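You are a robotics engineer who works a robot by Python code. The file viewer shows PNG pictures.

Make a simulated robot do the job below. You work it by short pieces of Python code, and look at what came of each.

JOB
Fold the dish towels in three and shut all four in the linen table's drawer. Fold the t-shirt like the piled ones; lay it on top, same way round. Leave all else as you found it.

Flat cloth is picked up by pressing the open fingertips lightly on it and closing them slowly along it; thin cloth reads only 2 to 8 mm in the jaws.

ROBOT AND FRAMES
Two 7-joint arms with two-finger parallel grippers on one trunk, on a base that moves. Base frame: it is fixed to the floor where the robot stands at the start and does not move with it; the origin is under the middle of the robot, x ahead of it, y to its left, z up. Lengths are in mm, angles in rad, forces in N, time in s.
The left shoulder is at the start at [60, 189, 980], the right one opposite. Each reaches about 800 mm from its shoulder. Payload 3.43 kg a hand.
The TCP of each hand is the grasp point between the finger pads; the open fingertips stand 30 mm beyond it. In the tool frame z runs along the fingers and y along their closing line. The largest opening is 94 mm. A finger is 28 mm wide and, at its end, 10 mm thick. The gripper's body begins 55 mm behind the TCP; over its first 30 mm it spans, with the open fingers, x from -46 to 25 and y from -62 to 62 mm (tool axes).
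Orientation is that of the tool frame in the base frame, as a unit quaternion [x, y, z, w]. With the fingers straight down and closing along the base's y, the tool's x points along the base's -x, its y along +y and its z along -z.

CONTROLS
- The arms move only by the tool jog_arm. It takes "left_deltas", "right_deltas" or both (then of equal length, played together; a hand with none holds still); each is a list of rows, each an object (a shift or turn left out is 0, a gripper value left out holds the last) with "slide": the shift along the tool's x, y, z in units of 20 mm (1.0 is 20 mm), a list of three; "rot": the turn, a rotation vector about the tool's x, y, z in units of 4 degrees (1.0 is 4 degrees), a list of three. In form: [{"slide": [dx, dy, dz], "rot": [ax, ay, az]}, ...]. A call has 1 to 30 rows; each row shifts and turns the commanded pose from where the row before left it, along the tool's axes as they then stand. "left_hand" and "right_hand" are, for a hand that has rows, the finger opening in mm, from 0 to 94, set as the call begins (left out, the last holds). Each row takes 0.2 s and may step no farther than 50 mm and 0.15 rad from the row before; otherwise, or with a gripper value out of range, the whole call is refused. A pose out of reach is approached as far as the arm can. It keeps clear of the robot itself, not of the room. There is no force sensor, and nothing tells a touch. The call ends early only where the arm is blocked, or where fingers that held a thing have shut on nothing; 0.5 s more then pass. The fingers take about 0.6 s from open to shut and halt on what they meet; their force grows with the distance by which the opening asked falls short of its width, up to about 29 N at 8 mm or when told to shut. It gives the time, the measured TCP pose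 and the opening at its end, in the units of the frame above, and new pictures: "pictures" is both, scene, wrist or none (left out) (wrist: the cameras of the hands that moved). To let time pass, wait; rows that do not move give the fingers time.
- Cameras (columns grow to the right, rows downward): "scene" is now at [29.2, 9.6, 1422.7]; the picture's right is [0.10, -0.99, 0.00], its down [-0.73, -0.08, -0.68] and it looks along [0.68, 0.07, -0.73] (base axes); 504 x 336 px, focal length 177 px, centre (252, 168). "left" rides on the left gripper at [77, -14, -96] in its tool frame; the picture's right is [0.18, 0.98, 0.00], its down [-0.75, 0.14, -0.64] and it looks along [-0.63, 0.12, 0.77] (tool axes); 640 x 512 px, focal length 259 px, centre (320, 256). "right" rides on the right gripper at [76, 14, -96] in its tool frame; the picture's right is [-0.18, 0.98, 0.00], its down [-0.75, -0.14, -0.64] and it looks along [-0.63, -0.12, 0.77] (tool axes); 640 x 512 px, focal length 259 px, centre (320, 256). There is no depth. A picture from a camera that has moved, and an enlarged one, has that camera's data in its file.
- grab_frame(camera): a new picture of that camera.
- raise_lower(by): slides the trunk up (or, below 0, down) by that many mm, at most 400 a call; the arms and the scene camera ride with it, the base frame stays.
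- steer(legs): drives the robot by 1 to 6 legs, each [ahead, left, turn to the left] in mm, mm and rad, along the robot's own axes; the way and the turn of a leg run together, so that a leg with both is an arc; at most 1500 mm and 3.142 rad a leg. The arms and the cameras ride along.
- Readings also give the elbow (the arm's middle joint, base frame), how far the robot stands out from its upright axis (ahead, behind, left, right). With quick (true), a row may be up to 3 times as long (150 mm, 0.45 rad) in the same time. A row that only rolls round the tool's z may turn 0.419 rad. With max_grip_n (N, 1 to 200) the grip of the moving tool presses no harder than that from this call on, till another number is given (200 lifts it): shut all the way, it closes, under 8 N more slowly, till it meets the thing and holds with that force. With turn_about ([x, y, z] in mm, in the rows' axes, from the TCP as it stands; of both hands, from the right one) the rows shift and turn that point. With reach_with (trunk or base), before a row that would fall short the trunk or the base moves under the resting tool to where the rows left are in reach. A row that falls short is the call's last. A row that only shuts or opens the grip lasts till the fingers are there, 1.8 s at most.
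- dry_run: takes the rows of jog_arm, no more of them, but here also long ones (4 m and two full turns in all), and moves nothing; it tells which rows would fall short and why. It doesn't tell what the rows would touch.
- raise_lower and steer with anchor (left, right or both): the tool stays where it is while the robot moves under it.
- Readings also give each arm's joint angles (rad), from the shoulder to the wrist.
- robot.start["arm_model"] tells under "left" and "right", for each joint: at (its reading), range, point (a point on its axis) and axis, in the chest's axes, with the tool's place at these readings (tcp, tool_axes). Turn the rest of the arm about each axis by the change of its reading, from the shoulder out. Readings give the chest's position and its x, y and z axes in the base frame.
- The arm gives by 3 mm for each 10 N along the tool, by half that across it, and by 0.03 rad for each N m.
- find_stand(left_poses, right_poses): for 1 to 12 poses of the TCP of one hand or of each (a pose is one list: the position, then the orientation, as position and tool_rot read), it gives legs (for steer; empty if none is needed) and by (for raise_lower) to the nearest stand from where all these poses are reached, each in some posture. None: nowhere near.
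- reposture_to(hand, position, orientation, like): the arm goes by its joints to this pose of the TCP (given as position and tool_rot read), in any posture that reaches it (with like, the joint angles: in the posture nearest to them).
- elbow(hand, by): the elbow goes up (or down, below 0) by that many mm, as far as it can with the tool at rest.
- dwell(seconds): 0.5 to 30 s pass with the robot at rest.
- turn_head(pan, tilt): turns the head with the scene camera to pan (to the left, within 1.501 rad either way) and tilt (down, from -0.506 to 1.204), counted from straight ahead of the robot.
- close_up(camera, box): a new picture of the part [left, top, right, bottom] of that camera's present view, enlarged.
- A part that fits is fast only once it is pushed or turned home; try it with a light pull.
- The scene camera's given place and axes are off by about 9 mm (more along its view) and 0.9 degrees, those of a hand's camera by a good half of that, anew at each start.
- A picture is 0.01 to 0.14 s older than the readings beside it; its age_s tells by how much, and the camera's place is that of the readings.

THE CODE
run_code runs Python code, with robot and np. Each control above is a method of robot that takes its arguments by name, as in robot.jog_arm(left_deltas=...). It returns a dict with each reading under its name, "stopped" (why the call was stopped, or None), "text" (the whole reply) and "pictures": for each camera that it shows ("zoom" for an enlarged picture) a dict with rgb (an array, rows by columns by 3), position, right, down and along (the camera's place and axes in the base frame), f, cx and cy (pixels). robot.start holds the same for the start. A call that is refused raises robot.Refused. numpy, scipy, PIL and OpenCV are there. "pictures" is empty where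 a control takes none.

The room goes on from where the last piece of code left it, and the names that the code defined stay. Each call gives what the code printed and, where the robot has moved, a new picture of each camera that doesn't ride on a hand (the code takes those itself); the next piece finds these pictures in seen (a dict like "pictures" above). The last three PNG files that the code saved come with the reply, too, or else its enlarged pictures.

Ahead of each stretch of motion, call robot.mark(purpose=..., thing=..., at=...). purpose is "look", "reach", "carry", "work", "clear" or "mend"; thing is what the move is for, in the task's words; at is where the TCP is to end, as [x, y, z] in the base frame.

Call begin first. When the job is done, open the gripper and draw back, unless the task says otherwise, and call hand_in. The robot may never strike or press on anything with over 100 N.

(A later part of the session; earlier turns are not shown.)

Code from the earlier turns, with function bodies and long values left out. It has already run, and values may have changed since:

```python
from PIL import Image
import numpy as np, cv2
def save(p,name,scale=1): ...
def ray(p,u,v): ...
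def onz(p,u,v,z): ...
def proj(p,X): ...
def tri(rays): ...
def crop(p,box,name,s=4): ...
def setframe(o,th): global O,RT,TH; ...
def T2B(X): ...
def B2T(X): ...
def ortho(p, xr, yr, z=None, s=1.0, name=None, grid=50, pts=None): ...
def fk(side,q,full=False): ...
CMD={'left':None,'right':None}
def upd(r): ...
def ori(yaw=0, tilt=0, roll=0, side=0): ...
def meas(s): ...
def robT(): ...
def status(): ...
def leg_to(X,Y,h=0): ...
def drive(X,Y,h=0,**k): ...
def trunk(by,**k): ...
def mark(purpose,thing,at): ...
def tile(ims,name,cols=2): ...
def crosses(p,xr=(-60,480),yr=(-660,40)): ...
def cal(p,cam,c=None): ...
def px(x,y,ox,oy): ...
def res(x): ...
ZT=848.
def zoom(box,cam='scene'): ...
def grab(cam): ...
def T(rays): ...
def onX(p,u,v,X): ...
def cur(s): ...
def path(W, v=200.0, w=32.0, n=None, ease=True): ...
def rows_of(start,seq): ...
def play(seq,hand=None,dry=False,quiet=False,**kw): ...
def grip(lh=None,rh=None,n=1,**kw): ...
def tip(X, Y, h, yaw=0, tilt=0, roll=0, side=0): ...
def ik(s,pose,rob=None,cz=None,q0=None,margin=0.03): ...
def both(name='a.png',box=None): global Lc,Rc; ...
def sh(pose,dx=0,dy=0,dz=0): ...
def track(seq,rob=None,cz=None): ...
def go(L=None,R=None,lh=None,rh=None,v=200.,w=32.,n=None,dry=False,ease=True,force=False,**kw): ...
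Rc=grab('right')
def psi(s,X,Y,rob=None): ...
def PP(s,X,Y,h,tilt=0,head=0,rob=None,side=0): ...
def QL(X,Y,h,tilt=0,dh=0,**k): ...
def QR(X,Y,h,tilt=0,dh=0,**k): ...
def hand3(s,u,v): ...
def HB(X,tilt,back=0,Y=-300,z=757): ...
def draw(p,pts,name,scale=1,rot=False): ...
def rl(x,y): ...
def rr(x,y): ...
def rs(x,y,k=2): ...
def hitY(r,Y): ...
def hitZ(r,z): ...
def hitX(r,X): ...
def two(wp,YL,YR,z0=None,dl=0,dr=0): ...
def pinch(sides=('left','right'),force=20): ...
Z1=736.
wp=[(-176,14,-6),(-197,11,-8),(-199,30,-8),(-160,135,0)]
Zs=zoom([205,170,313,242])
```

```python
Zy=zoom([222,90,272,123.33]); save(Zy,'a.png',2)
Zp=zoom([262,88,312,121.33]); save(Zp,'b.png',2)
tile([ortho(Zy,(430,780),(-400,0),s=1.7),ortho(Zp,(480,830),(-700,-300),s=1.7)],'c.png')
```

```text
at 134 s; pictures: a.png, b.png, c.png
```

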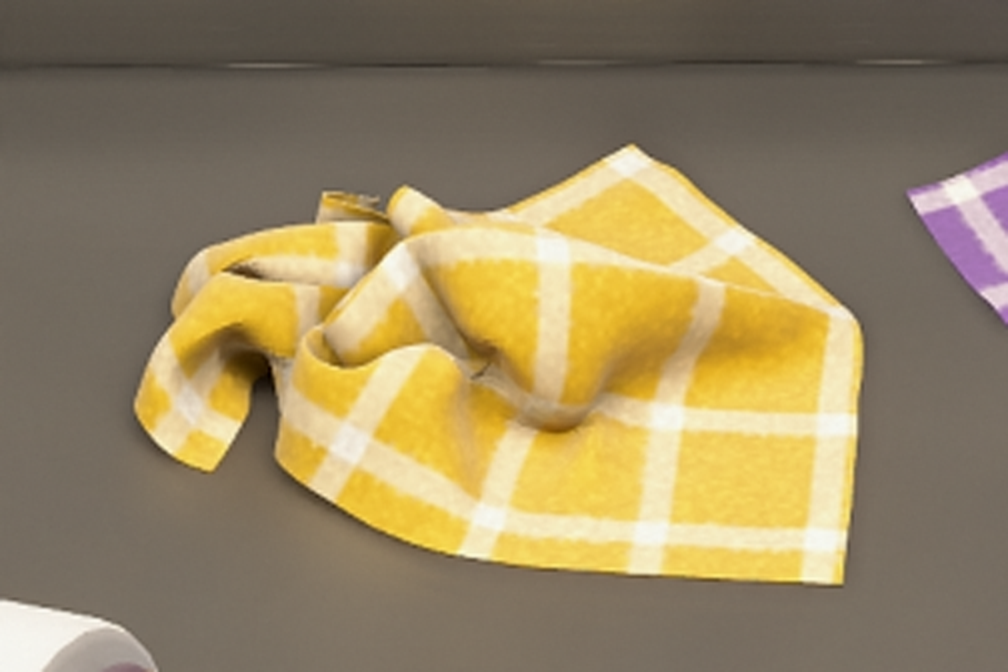

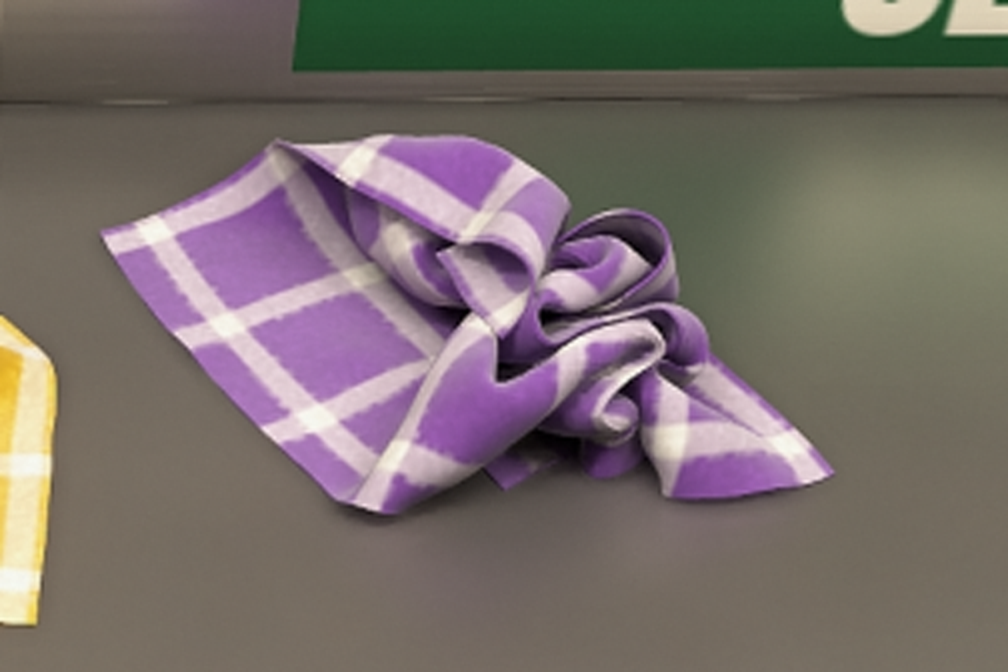

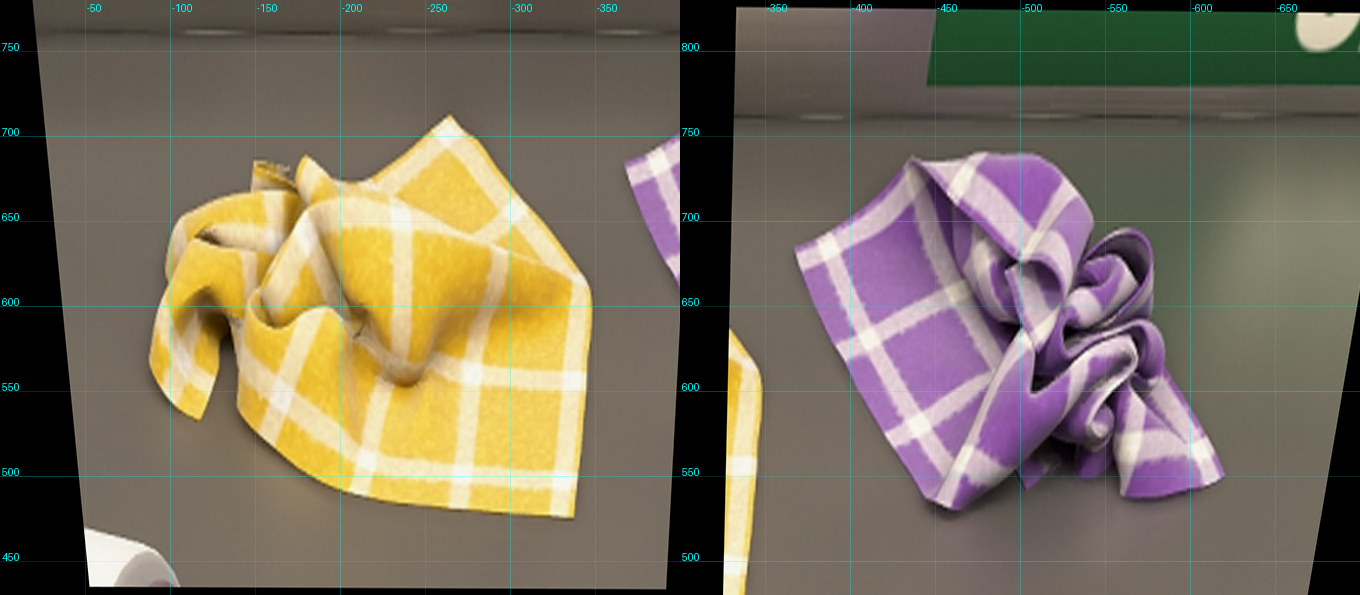

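```python
X,e=T([rl(633,489),rr(696,289)]); print('flange front-left',X-[robT()[0],robT()[1],0],e)
print('flange front-right',hitZ(rl(589,289),X[2])-[robT()[0],robT()[1],0])
for uv in((606,293),(639,264)): print([np.round(hitY(rl(*uv),robT()[1]-w)-[robT()[0],robT()[1],0]) for w in(90,105,120)])
for uv in((680,293),(640,264)): print([np.round(hitY(rr(*uv),robT()[1]+w)-[robT()[0],robT()[1],0]) for w in(90,105,120)])
rob=(-275,-286,0)
for s in('left','right'):
    for cz in(1280,1180):
        print(s,cz,[(t,round(ik(s,PP(s,492,-318,0,tilt=t,head=psi(s,492,-318,rob),rob=rob),rob=rob,cz=cz,q0=[0,1.5,0,.5,0,.3,0])[1])) for t in(25,30,35,40,45,50)])
```

```text
flange front-left [-92.413 120.799 266.65 ] [3.5 3.5]
flange front-right [ -94.023 -133.012  266.65 ]
[array([-65., -90., 361.]), array([ -85., -105.,  327.]), array([-105., -120.,  293.])]
[array([-54., -90., 464.]), array([ -73., -105.,  436.]), array([ -93., -120.,  407.])]
[array([-76.,  90., 332.]), array([-96., 105., 297.]), array([-115.,  120.,  263.])]
[array([-72.,  90., 444.]), array([-91., 105., 416.]), array([-111.,  120.,  387.])]
left 1280 [(25, 67), (30, 57), (35, 47), (40, 39), (45, 32), (50, 27)]
left 1180 [(25, 44), (30, 32), (35, 20), (40, 10), (45, 0), (50, 0)]
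right 1280 [(25, 55), (30, 44), (35, 35), (40, 26), (45, 19), (50, 14)]
right 1180 [(25, 31), (30, 19), (35, 7), (40, 0), (45, 0), (50, 0)]
at 134 s; pictures: none, as the robot has not moved
```

```python
mark('reach','yellow dish towel, near corner',[475,-317,905])
go(L=[PP('left',-110,-150,130,0,-55),PP('left',-10,-130,220,15,-5)],R=[PP('right',-120,-430,120,0,85),PP('right',-70,-500,200,5,75)],lh=32,rh=32,v=200,w=40)
trunk(-100)
drive(-260,-400)
status()
def PA(s,X,Y,h,tilt,dh=0): return PP(s,X,Y,h,tilt,psi(s,X,Y)+dh)
go(L=[PA('left',480,-315,35,42)],dry=True)
go(L=[PA('left',497,-317,0,42)],dry=True)
```

```text
t=137.5 left at [ -16.849 -130.734 1100.6  ] err [ 0.892 -1.333  0.517] rot err [ 0.1 -0.   0.1] w 31.5
t=137.5 right at [ -71.812 -501.749 1075.2  ] err [ 0.796 -1.925 -0.588] rot err [ 0.3  0.1 -0.1] w 31.7
t 142.1 robot [-264.198 -398.064    0.001] chest z 1180.6
  left [ 200.101 -242.203 1000.7  ] z-axis [ 0.261 -0.02  -0.965] y-axis [0.087 0.996 0.002] w 31.5 q [-0.077, 0.374, 0.37, 1.911, -0.003, 0.222, -0.003]
  right [ 145.109 -612.997  975.5  ] z-axis [ 0.086  0.    -0.996] y-axis [-0.962  0.26  -0.083] w 31.7 q [0.073, 0.162, 0.771, 1.726, 0.019, 0.394, -1.398]
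dry 9 rows: every row is in reach
left j5 [-0.  0.  0.  0. -0. -0. -0.  0.  0.] 
   j6 [0.2 0.2 0.1 0.1 0.1 0.  0.  0.1 0.1] 
   end [-0.154  1.249  0.14   0.942  0.01   0.08  -0.01   0.   ]
dry 9 rows: every row is in reach
left j5 [-0.  0. -0. -0. -0. -0. -0.  0.  0.] 
   j6 [0.2 0.1 0.1 0.1 0.1 0.1 0.1 0.1 0.2] 
   end [-0.153  1.458  0.054  0.74   0.005  0.157 -0.005  0.   ]
at 142 s; pictures: scene
```

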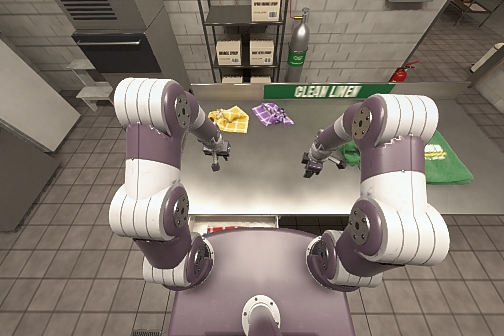

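```python
Zs=zoom([200,95,300,145]); ortho(Zs,(430,780),(-680,-50),s=1.7,name='b.png')
print(go(L=[PA('left',497,-317,-2,33)],dry=True))
go(L=[PA('left',485,-316,28,33)],v=200)
Lc=grab('left')
tile([Image.fromarray(Lc['rgb']).rotate(180),ortho(Lc,(430,560),(-390,-230),s=4,grid=10)],'a.png'); status()
```

```text
dry 9 rows: every row is in reach
left j5 [-0. -0. -0. -0. -0. -0. -0.  0.  0.] 
   j6 [0.2 0.2 0.2 0.2 0.2 0.3 0.3 0.4 0.6] 
   end [-0.153  1.795 -0.215  0.343  0.001  0.643 -0.001  0.279]
True
t=144.4 left at [ 469.51 -313.78  906.5 ] err [ 0.656 -0.289 -1.196] rot err [-0.   0.3  0.2] w 31.5
t 144.4 robot [-264.281 -398.12     0.001] chest z 1180.6
  left [ 469.51 -313.78  906.5 ] z-axis [ 0.534 -0.082 -0.842] y-axis [ 0.15   0.989 -0.001] w 31.5 q [-0.15, 1.4, 0.026, 0.707, 0.002, 0.435, 0.0]
  right [ 145.638 -613.243  975.2  ] z-axis [ 0.086  0.    -0.996] y-axis [-0.962  0.26  -0.083] w 31.7 q [0.073, 0.159, 0.773, 1.73, 0.019, 0.393, -1.398]
at 144 s; pictures: scene, b.png, a.png
```

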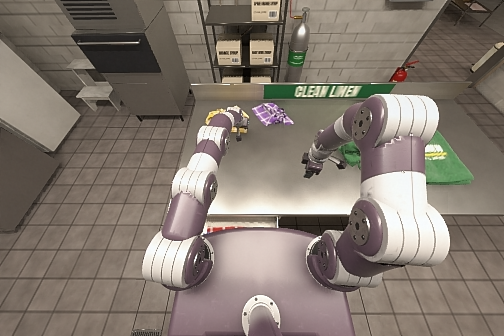

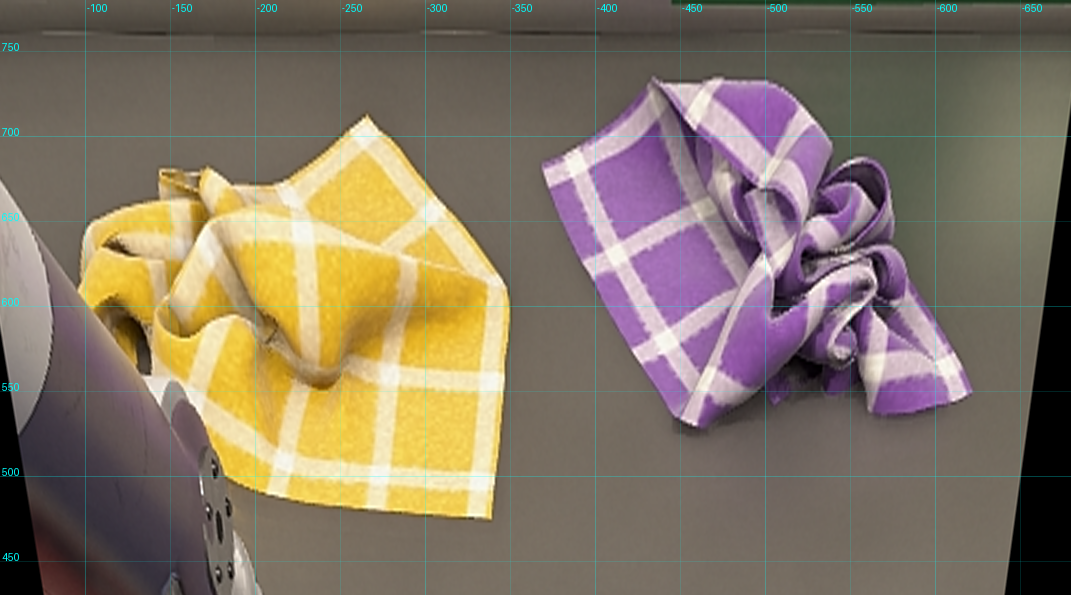

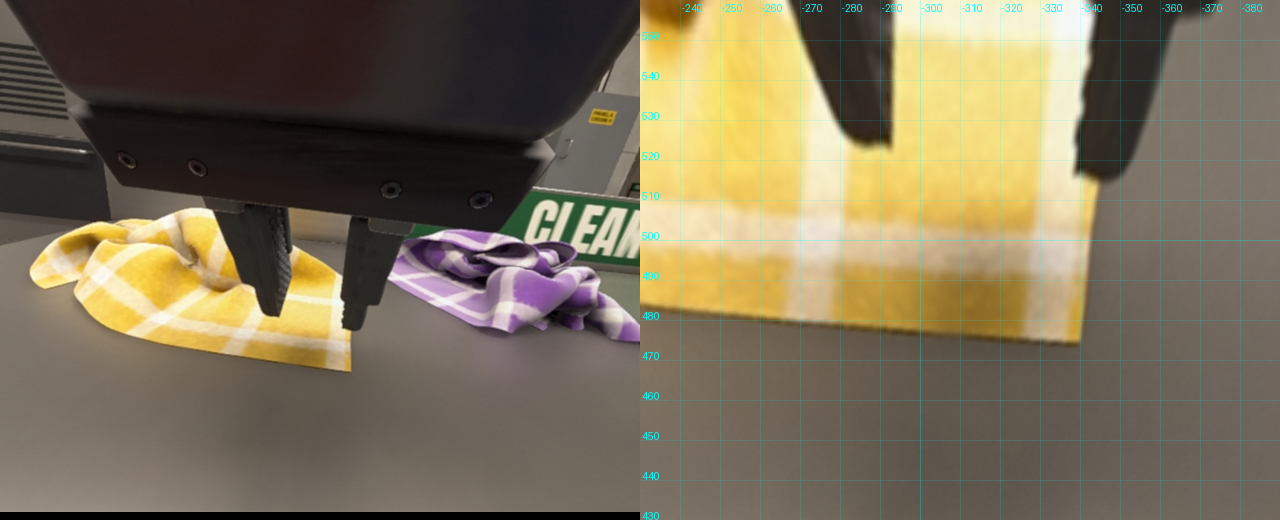

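```python
go(L=[PA('left',496,-320.5,-1.5,37)],v=50)
e=meas('left')[0]-CMD['left'][0]
if e[2]<1.0: go(L=[PA('left',496,-320.5,-3.5,37)],v=30)
mark('work','yellow dish towel, pinch the corner',[478,-318,877])
pinch(('left',))
Lc=zoom([170,80,470,320],'left'); Image.fromarray(Lc['rgb']).rotate(180).save('a.png')
```

```text
t=145.7 left at [ 479.103 -317.799  879.7  ] err [ 0.933 -0.14   2.019] rot err [ 0.2 -0.2  0.1] w 31.5
t=147.6 left at [ 479.408 -317.714  879.6  ] err [ 1.237 -0.055  1.919] rot err [-0.1 -0.2  0.1] w 2.3
at 148 s; pictures: scene, a.png
```

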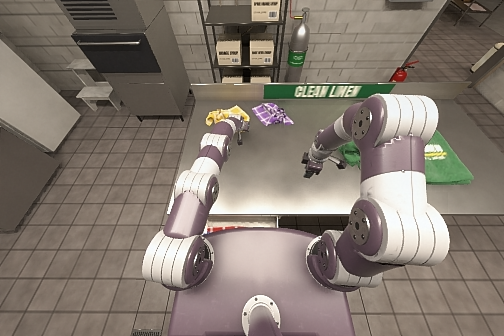

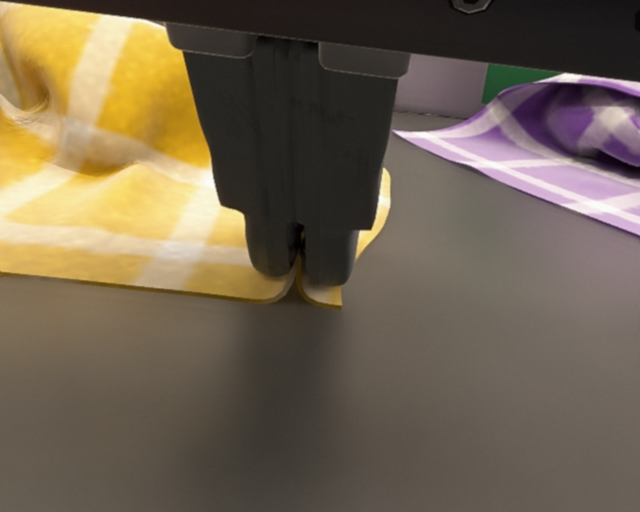

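```python
mark('work','yellow dish towel, draw it near',[90,-270,892])
go(L=[PA('left',470,-320,12,33),PA('left',300,-312,14,15),PA('left',95,-272,14,2)],lh=0,max_grip_n=20,v=[100,170,170])
Zs=zoom([180,105,330,225]); save(Zs,'c.png',2); ortho(Zs,(0,650),(-600,0),s=1.5,name='b.png'); status()
```

```text
t=151.0 left at [  94.11  -272.156  892.   ] err [ 0.134 -0.372 -0.401] rot err [ 0.2  0.2 -0.1] w 2.3
t 151.0 robot [-264.281 -398.12     0.001] chest z 1180.6
  left [  94.11  -272.156  892.   ] z-axis [ 0.031 -0.004 -0.999] y-axis [0.208 0.978 0.003] w 2.3 q [-0.204, 0.492, 0.6, 1.946, -0.021, 0.072, 0.019]
  right [ 145.665 -613.104  974.7  ] z-axis [ 0.086  0.    -0.996] y-axis [-0.962  0.26  -0.083] w 31.7 q [0.073, 0.164, 0.771, 1.724, 0.017, 0.396, -1.398]
at 151 s; pictures: scene, c.png, b.png
```

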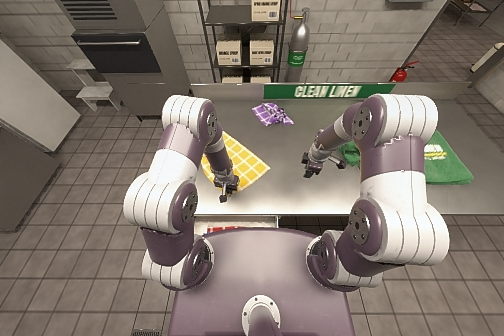

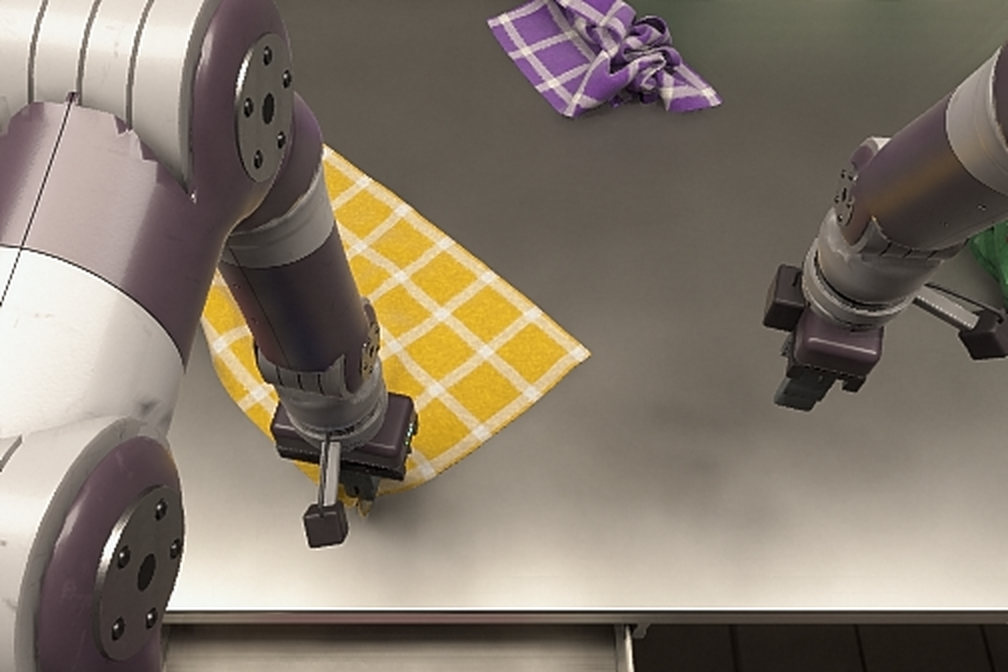

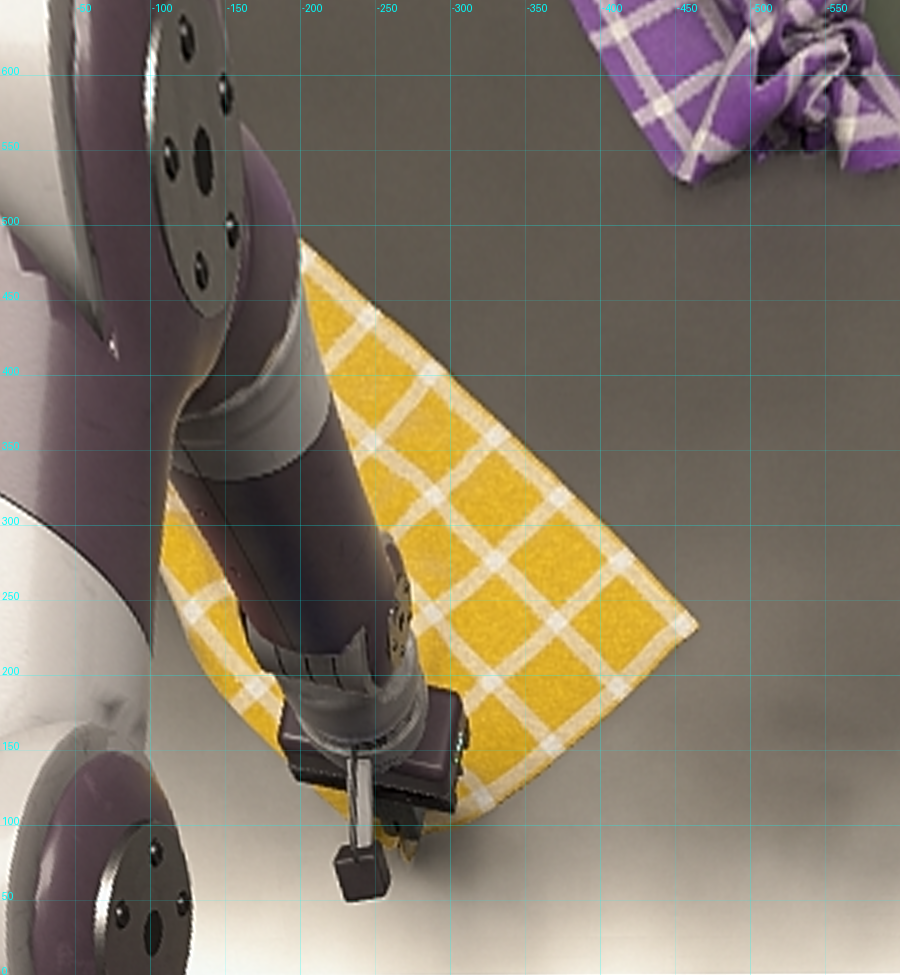

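```python
mark('clear','yellow dish towel, corner',[95,-272,900])
go(L=[PP('left',93,-272,3,0,-14)],v=40)
mark('reach','yellow dish towel, fold line',[160,-190,920])
pr=cur('right')
go(L=[PP('left',91,-274,6,0,-14),PP('left',100,-262,45,0,-22),PP('left',160,-190,48,0,-42)],
   R=[PP('right',160,-590,92,4,83),PP('right',220,-510,75,2,105),PP('right',312,-362,48,0,136)],lh=46,rh=46,v=[60,160,180],w=36)
both()
tile([ortho(Lc,(30,400),(-400,-50),s=1.8),ortho(Rc,(130,500),(-520,-170),s=1.8)],'b.png')
Zs=zoom([170,105,320,225]); save(Zs,'c.png',2); status()
```

```text
t=151.7 left at [  94.056 -272.434  882.8  ] err [ 1.056 -0.434  1.8  ] rot err [0.2 0.  0.1] w 2.3
dry 12 rows: right hand would fall short: row 12 (row 12: joint 6 at its end (1 is at the shoulder); short by 9.0 mm and 0.017 rad; the last pose is in reach with the trunk moved by 50.0 mm; with reach_with the robot looks for a place from which the rows are in reach)
left j5 [0. 0. 0. 0. 0. 0. 0. 0. 0. 0. 0. 0.] 
   j6 [0.1 0.1 0.1 0.1 0.2 0.2 0.2 0.2 0.3 0.3 0.3 0.4] 
   end [ 0.053  0.552  0.455  1.778  0.001  0.357 -0.788  0.   ]
right j5 [ 0.  0. -0.  0. -0. -0. -0. -0.  0.  0.  0.  0.] 
   j6 [0.4 0.4 0.4 0.5 0.5 0.6 0.6 0.7 0.8 0.9 1.  1. ] 
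   end [-0.412  1.351 -0.215  1.032  0.     0.96  -1.96   3.352]
Traceback (most recent call last):
  File "code71", line 6, in <module>
    go(L=[PP('left',91,-274,6,0,-14),PP('left',100,-262,45,0,-22),PP('left',160,-190,48,0,-42)],
    ~~^^^^^^^^^^^^^^^^^^^^^^^^^^^^^^^^^^^^^^^^^^^^^^^^^^^^^^^^^^^^^^^^^^^^^^^^^^^^^^^^^^^^^^^^^^
  File "code19", line 24, in go
    if not force: raise RuntimeError('not in reach; nothing moved')
                  ^^^^^^^^^^^^^^^^^^^^^^^^^^^^^^^^^^^^^^^^^^^^^^^^^
RuntimeError: not in reach; nothing moved
at 152 s; pictures: scene
```

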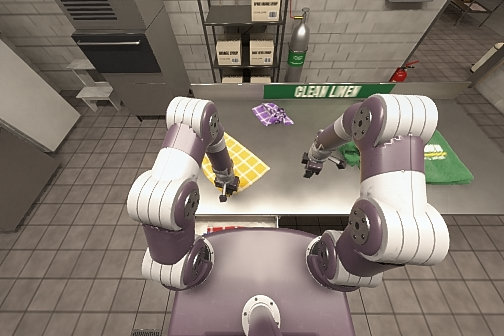

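```python
mark('work','yellow dish towel, draw it near',[50,-282,882])
go(L=[PP('left',75,-277,6,0,-14),PP('left',50,-283,3.5,0,-14)],v=70)
mark('reach','yellow dish towel, fold line',[117,-200,920])
go(L=[PP('left',48,-285,6,0,-14),PP('left',57,-273,45,0,-22),PP('left',117,-200,48,0,-42)],
   R=[PP('right',155,-595,92,4,83),PP('right',200,-515,75,2,105),PP('right',269,-373,45,0,136)],lh=46,rh=46,v=[60,160,180],w=36)
both()
tile([ortho(Lc,(0,370),(-400,-50),s=1.8),ortho(Rc,(100,470),(-520,-170),s=1.8)],'b.png')
Zs=zoom([170,105,320,225]); save(Zs,'c.png',2); status()
```

```text
t=153.1 left at [  50.911 -283.593  883.2  ] err [ 0.911 -0.593  1.7  ] rot err [0.1 0.  0.2] w 2.3
t=156.6 left at [ 117.556 -199.848  926.2  ] err [0.556 0.152 0.2  ] rot err [-0.1  0.1  0. ] w 46.0
t=156.6 right at [ 270.341 -373.72   921.2  ] err [ 1.341 -0.72   0.5  ] rot err [ 0.1  0.1 -0.2] w 45.5
t 156.6 robot [-264.281 -398.12     0.001] chest z 1178.9
  left [ 117.556 -199.848  926.2  ] z-axis [-0.002 -0.002 -1.   ] y-axis [ 0.669  0.743 -0.003] w 46.0 q [0.033, 0.429, 0.536, 1.923, 0.007, 0.251, -0.77]
  right [ 270.341 -373.72   921.2  ] z-axis [-0.002  0.002 -1.   ] y-axis [-0.697 -0.717 -0.   ] w 45.5 q [-0.428, 0.922, 0.421, 0.937, 0.002, 0.86, -1.944]
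at 157 s; pictures: scene, a.png, b.png, c.png
```

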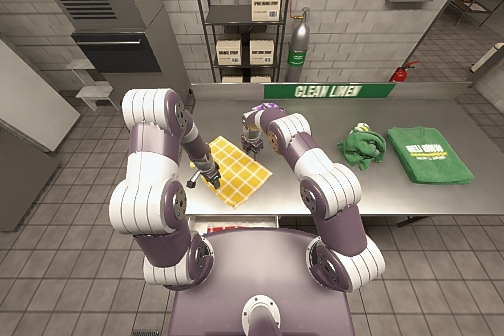

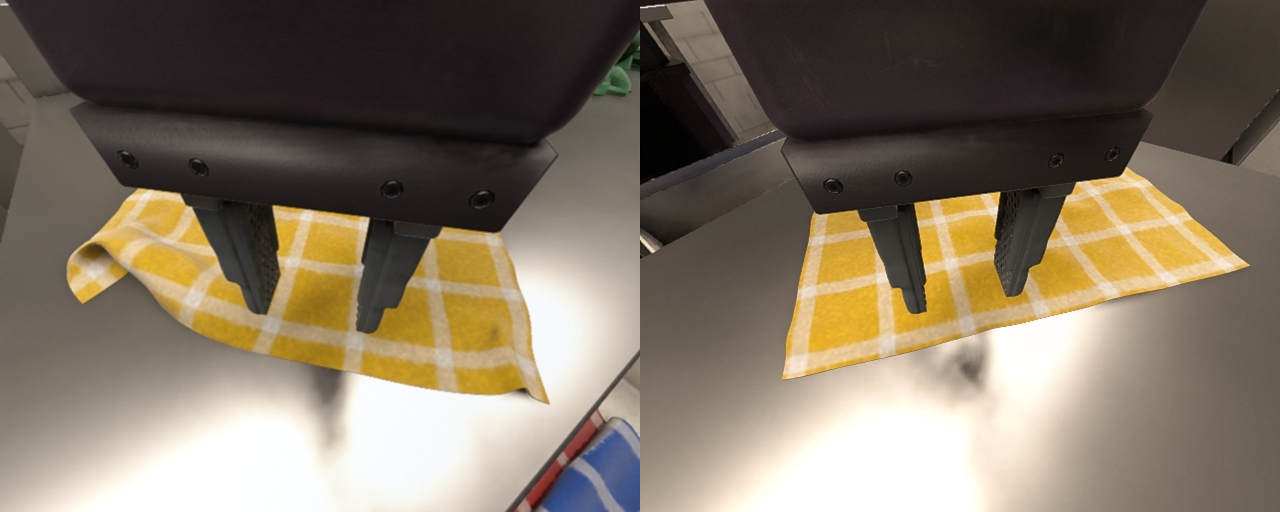

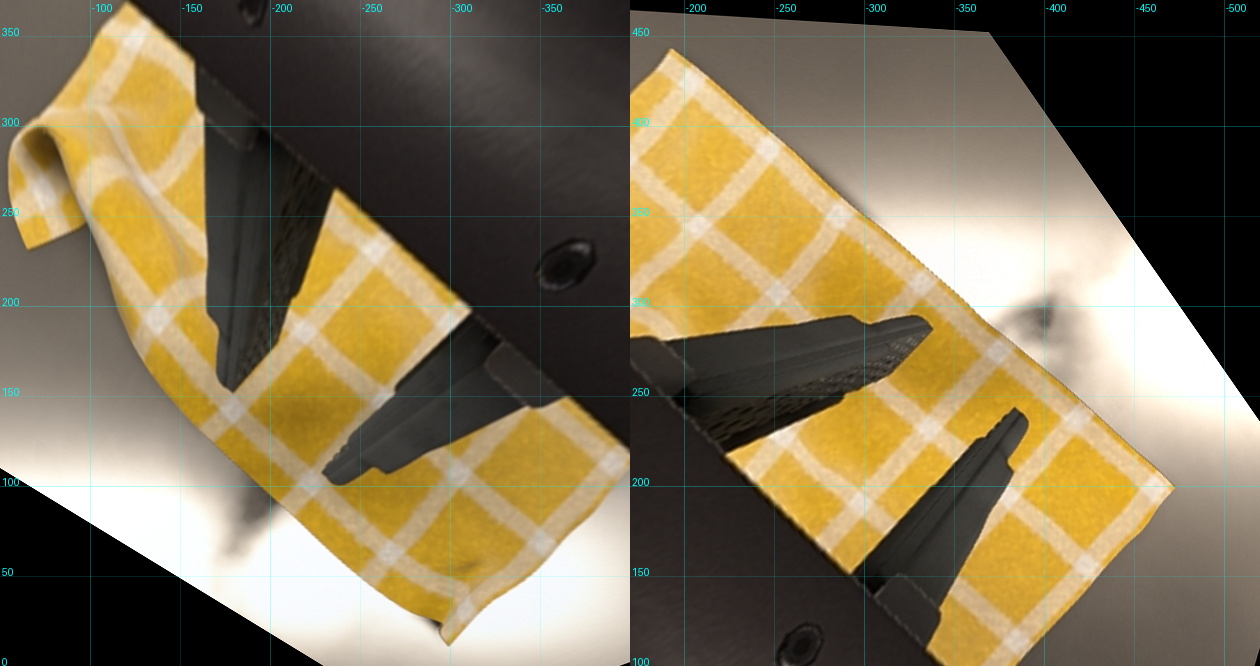

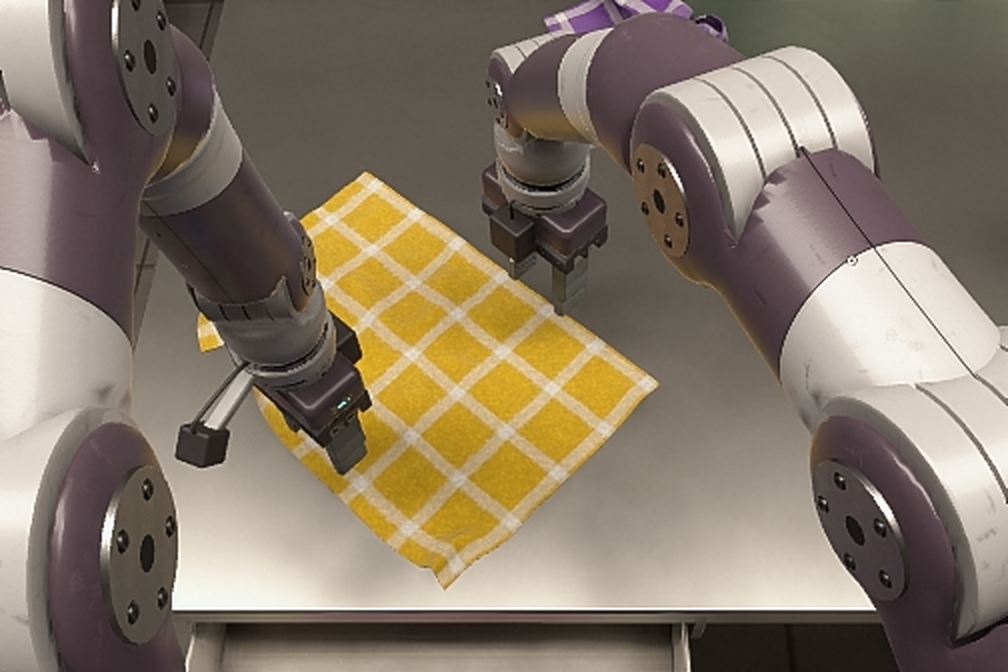

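```python
go(L=[PP('left',100,-215,12,0,-41),PP('left',98.5,-216.5,-0.5,0,-41)],R=[PP('right',271,-369.5,12,0,139),PP('right',271,-369.5,-2,0,139)],v=[90,45])
mark('work','yellow dish towel, pinch the fold line',[98,-216,878])
pinch()
both(box=[140,60,440,300])
```

```text
t=157.9 left at [  98.961 -216.268  880.2  ] err [0.461 0.232 2.7  ] rot err [-0.1  0.2  0.1] w 46.0
t=157.9 right at [ 271.647 -369.579  875.6  ] err [ 0.647 -0.079  1.9  ] rot err [-0.2 -0.1 -0. ] w 45.5
t=160.8 left at [  99.323 -216.626  880.2  ] err [ 0.823 -0.126  2.7  ] rot err [-0.1 -0.1 -0. ] w 10.9
t=160.8 right at [ 272.4   -370.157  875.4  ] err [ 1.4   -0.657  1.7  ] rot err [ 0.  0. -0.] w 2.6
t=161.8 left at [  99.241 -216.682  880.2  ] err [ 0.741 -0.182  2.7  ] rot err [-0.1 -0.1 -0. ] w 9.9
t=161.8 right at [ 272.344 -370.074  875.5  ] err [ 1.344 -0.574  1.8  ] rot err [ 0.1  0.1 -0.1] w 2.6
at 162 s; pictures: scene, a.png
```

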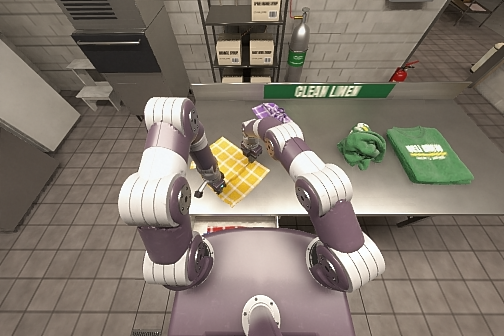

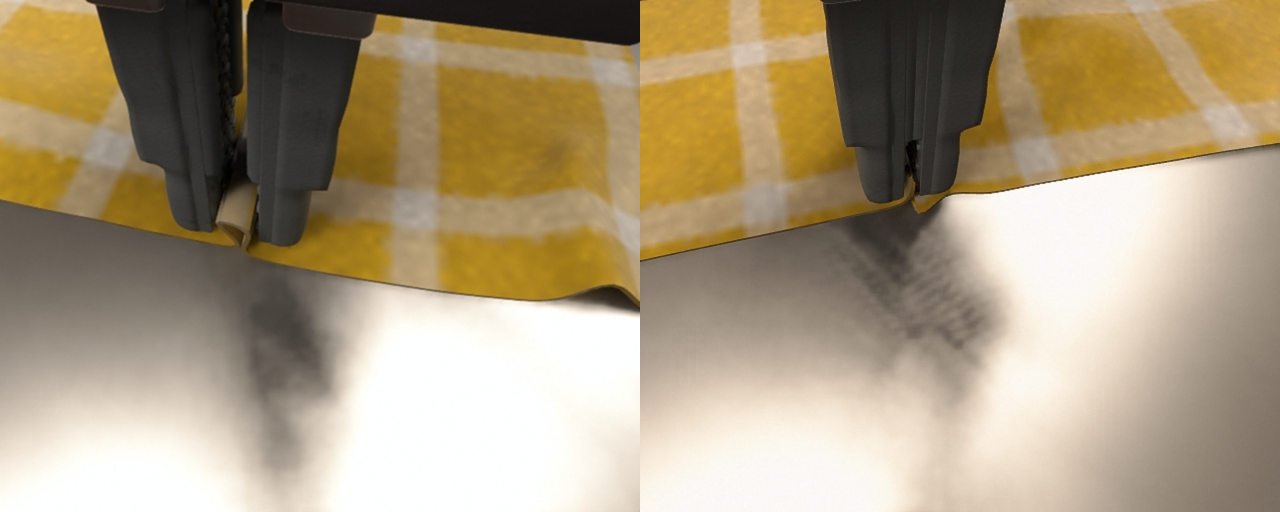

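```python
def bar2(X,Y,h,ang,D,tilt=0,z0=None,tl=None,tr=None):
    # both hands on a line through (X,Y), D apart, the line's normal at heading ang; cameras outward
    n=np.array([-np.sin(np.radians(ang)),np.cos(np.radians(ang))])*D/2; dz=0 if z0 is None else z0-ZT
    return PP('left',X+n[0],Y+n[1],h+dz,tilt if tl is None else tl,ang-90),PP('right',X-n[0],Y-n[1],h+dz,tilt if tr is None else tr,ang+90)
def LR(ps): return dict(L=[p[0] for p in ps],R=[p[1] for p in ps])
mark('carry','yellow dish towel',[-160,-170,1000])
ps=[bar2(186,-292,50,48,231,2),bar2(185,-310,165,35,232,10),bar2(180,-360,262,12,233,18),bar2(170,-398,278,0,233,20)]
go(**LR(ps),v=[110,190,190,150],lh=0,rh=0,max_grip_n=20)
drive(-478,-286)
both(box=[130,20,510,324])
Zs=zoom([195,130,325,230]); save(Zs,'c.png',2); status()
```

```text
t=164.9 left at [ 160.915 -279.771 1154.4  ] err [ 0.988 -0.225 -0.572] rot err [-0.  -0.   0.3] w 9.1
t=164.9 right at [ 160.675 -517.049 1153.6  ] err [ 0.747 -0.591  0.926] rot err [-0.  -0.1  0.1] w 2.6
t 167.2 robot [-472.451 -284.822   -0.005] chest z 1182.3
  left [ -51.216 -167.218 1155.3  ] z-axis [ 0.337 -0.068 -0.939] y-axis [0.942 0.01  0.337] w 9.1 q [-0.188, -0.086, 0.351, 1.958, 0.0, 0.569, -1.381]
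  right [ -52.036 -404.888 1154.2  ] z-axis [ 0.34   0.065 -0.938] y-axis [-0.94   0.012 -0.34 ] w 2.6 q [-0.192, -0.138, 0.449, 1.899, 0.003, 0.579, -1.386]
at 168 s; pictures: scene, a.png, c.png
```

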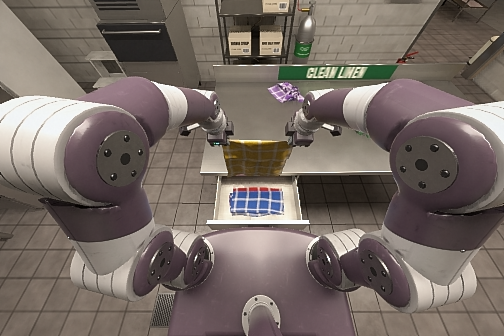

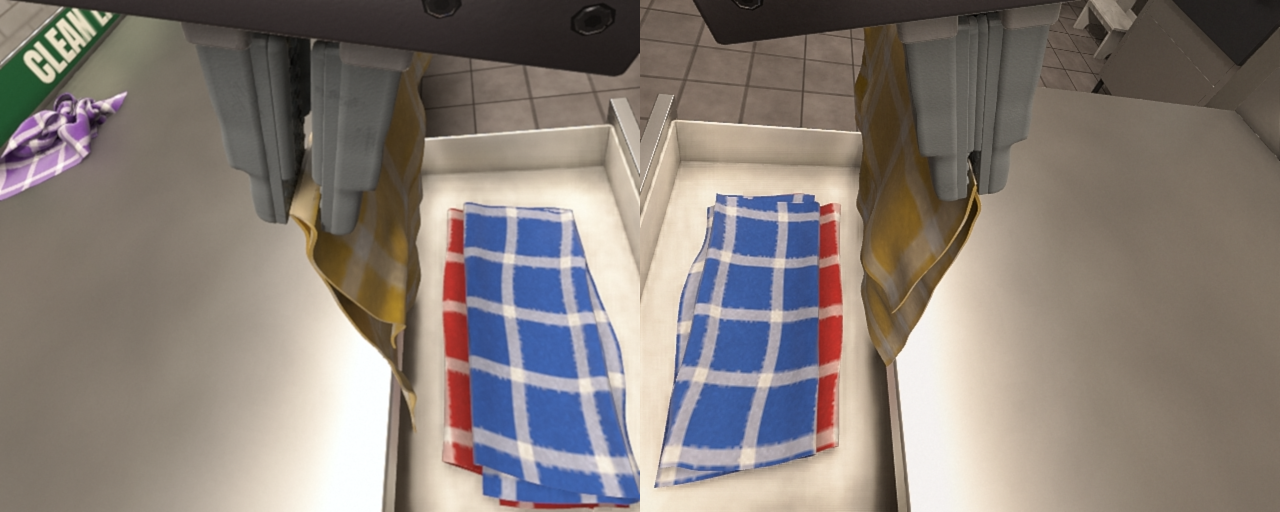

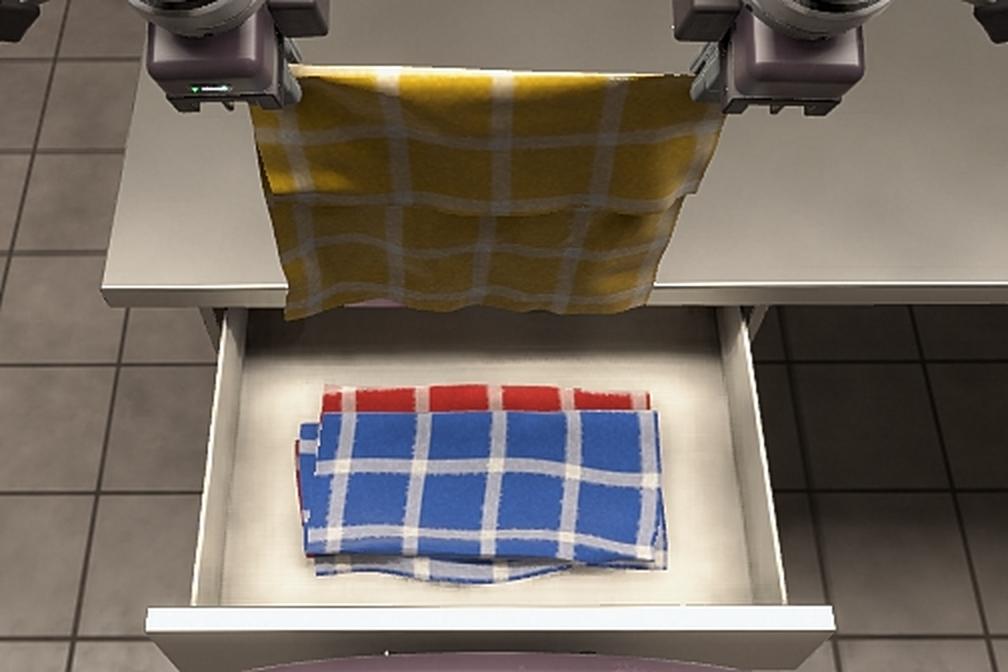

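```python
print('bottom L',T([rl(414,430),rs(286,321)]),'bottom R',T([rr(888,364),rs(647,305)]))
print('flap R',T([rr(893,313),rs(697,193)]))
print('blue top',T([rl(587,386),rs(409,536)]),T([rl(518,377),rs(419,466)]),T([rr(691,383),rs(567,538)]),T([rr(763,381),rs(572,470)]),T([rr(706,318),rs(489,535)]),T([rl(577,318),rs(489,535)]))
ortho(Zs,(-240,20),(-500,-70),z=748,s=2,name='b.png')
Z1=747.
wp=[(-95,345,12),(-160,290,3),(-168,260,0),(-152,235,0),(-38,116,0)]
go(**two(wp,-168,-402,Z1),v=[150,140,70,70,100],dry=True)
```

```text
bottom L (array([ -37.164, -150.318,  871.61 ]), array([9.8, 9.8])) bottom R (array([ -21.061, -397.05 ,  865.972]), array([8.6, 8.6]))
flap R (array([ -44.392, -411.113, 1023.313]), array([2.9, 2.9]))
blue top (array([-158.353, -230.482,  747.962]), array([2.3, 2.3])) (array([-101.715, -235.118,  741.749]), array([0.3, 0.3])) (array([-161.307, -349.345,  741.384]), array([3.4, 3.4])) (array([-102.69 , -354.767,  733.339]), array([1.1, 1.1])) (array([-158.938, -291.204,  739.472]), array([3.8, 3.8])) (array([-160.204, -288.685,  752.928]), array([0.7, 0.7]))
dry 19 rows: every row is in reach
left j5 [ 0.  0. -0. -0. -0.  0.  0.  0.  0.  0.  0.  0.  0.  0.  0.  0.  0.  0.  0.] 
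   j6 [0.6 0.6 0.6 0.6 0.5 0.5 0.5 0.5 0.4 0.4 0.4 0.4 0.3 0.3 0.3 0.3 0.3 0.3 0.4] 
   end [-0.185  0.614  0.577  1.596  0.002  0.355 -1.383  0.   ]
right j5 [-0. -0. -0. -0. -0. -0. -0. -0. -0. -0. -0. -0. -0. -0. -0. -0. -0. -0. -0.] 
   j6 [0.6 0.6 0.6 0.6 0.6 0.5 0.5 0.5 0.5 0.4 0.4 0.4 0.4 0.4 0.4 0.4 0.4 0.4 0.4] 
   end [-0.196  0.577  0.668  1.518 -0.001  0.38  -1.379  0.   ]
at 170 s; pictures: scene, b.png
```

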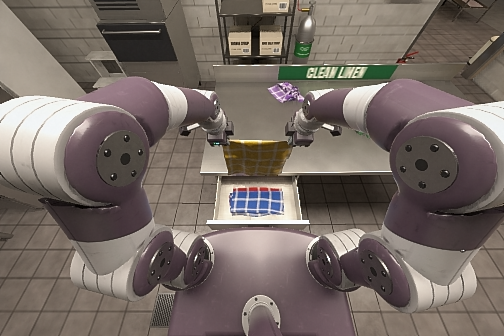

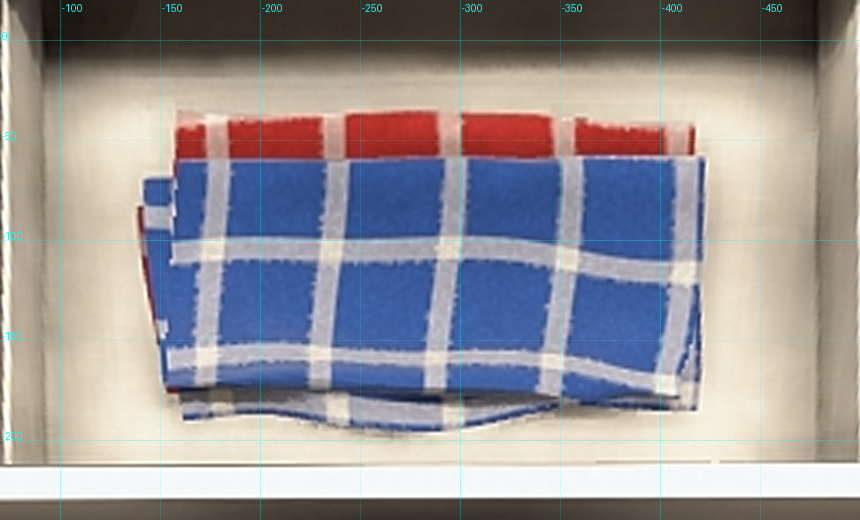

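```python
mark('work','yellow dish towel, fold into the drawer',[-38,-168,891])
Z1=743.
wp=[(-95,350,12),(-162,295,3),(-169,262,0),(-152,237,0),(-38,118,0)]
go(**two(wp,-168,-402,Z1),v=[140,120,60,70,100])
both(box=[130,20,510,324])
Zs=zoom([200,163,314,239]); save(Zs,'c.png',2); ortho(Zs,(-240,20),(-500,-70),z=746,s=2,name='b.png')
```

```text
t=175.0 left at [ -36.459 -167.629  890.5  ] err [ 1.541  0.371 -0.5  ] rot err [ 0.  -0.2 -0.2] w 9.1
t=175.0 right at [ -36.305 -401.022  888.   ] err [ 1.695  0.978 -0.7  ] rot err [ 0.4 -0.1 -0.2] w 2.6
at 176 s; pictures: scene, a.png, c.png, b.png
```

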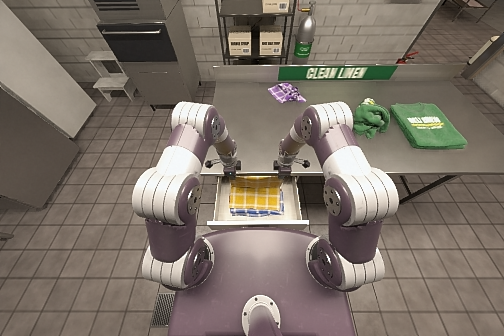

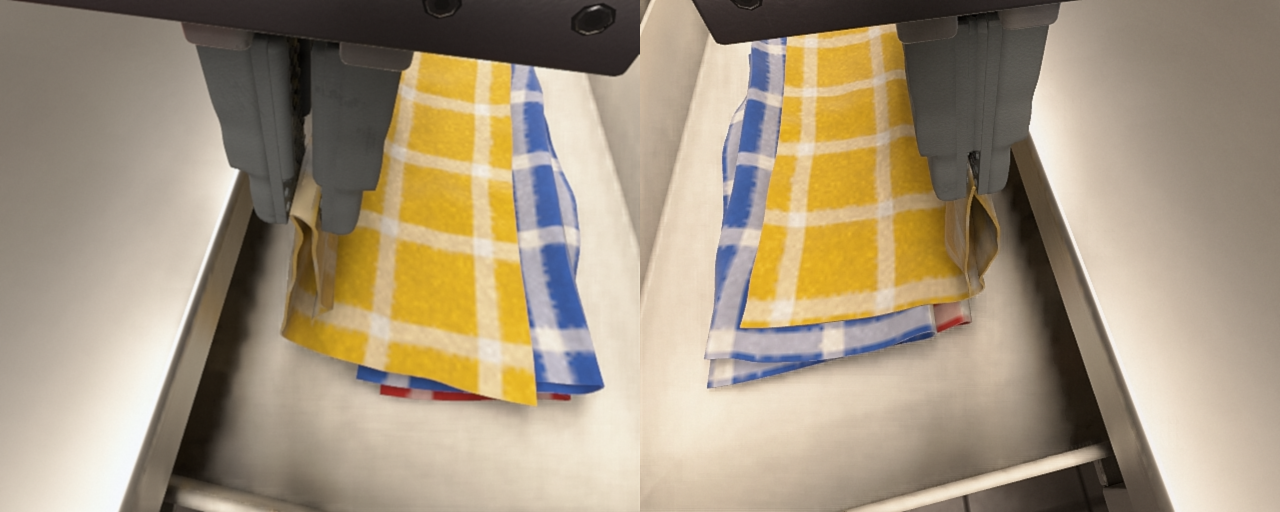

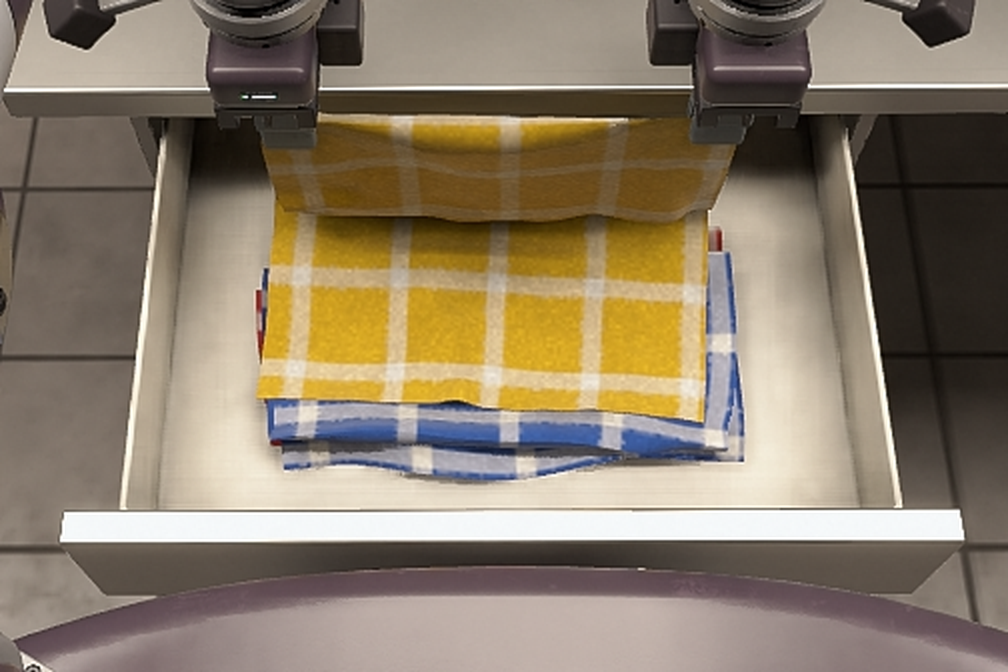

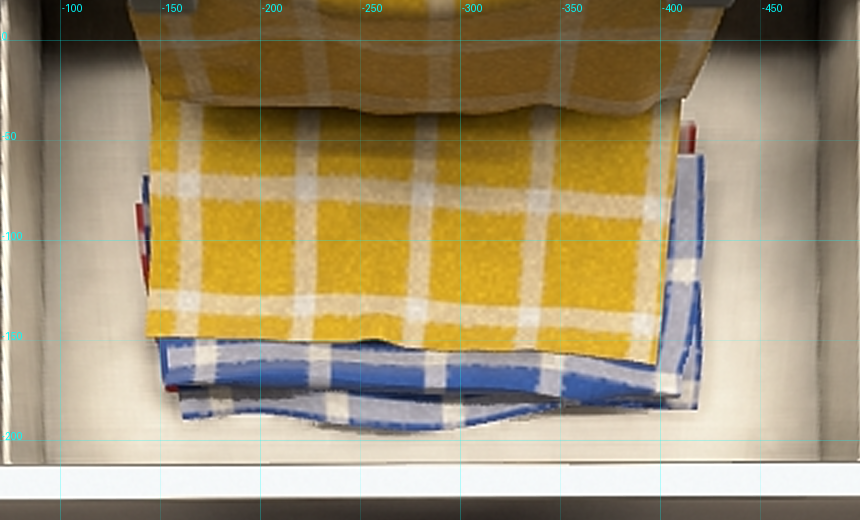

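```python
wp=[(-57,102,0),(-92,63,0),(-122,31,-2),(-138,15,-4)]
L=[QL(x+d,-166,Z1-ZT+h,tilt=t) for (x,h,t),d in zip(wp,(2,4,6,6))]; R=[QR(x-d,-399,Z1-ZT+h,tilt=t) for (x,h,t),d in zip(wp,(2,4,6,6))]
go(L=L,R=R,v=[90,100,90,50])
both(box=[130,20,510,324])
Zs=zoom([200,163,314,239]); save(Zs,'c.png',2)
```

```text
t=178.6 left at [-128.801 -165.798  787.8  ] err [ 1.169  0.712 -0.331] rot err [ 0.1  0.1 -0.2] w 9.1
t=178.6 right at [-140.669 -397.294  785.5  ] err [ 1.316  1.142 -0.352] rot err [ 0.2 -0.  -0. ] w 2.6
at 179 s; pictures: scene, a.png, c.png
```

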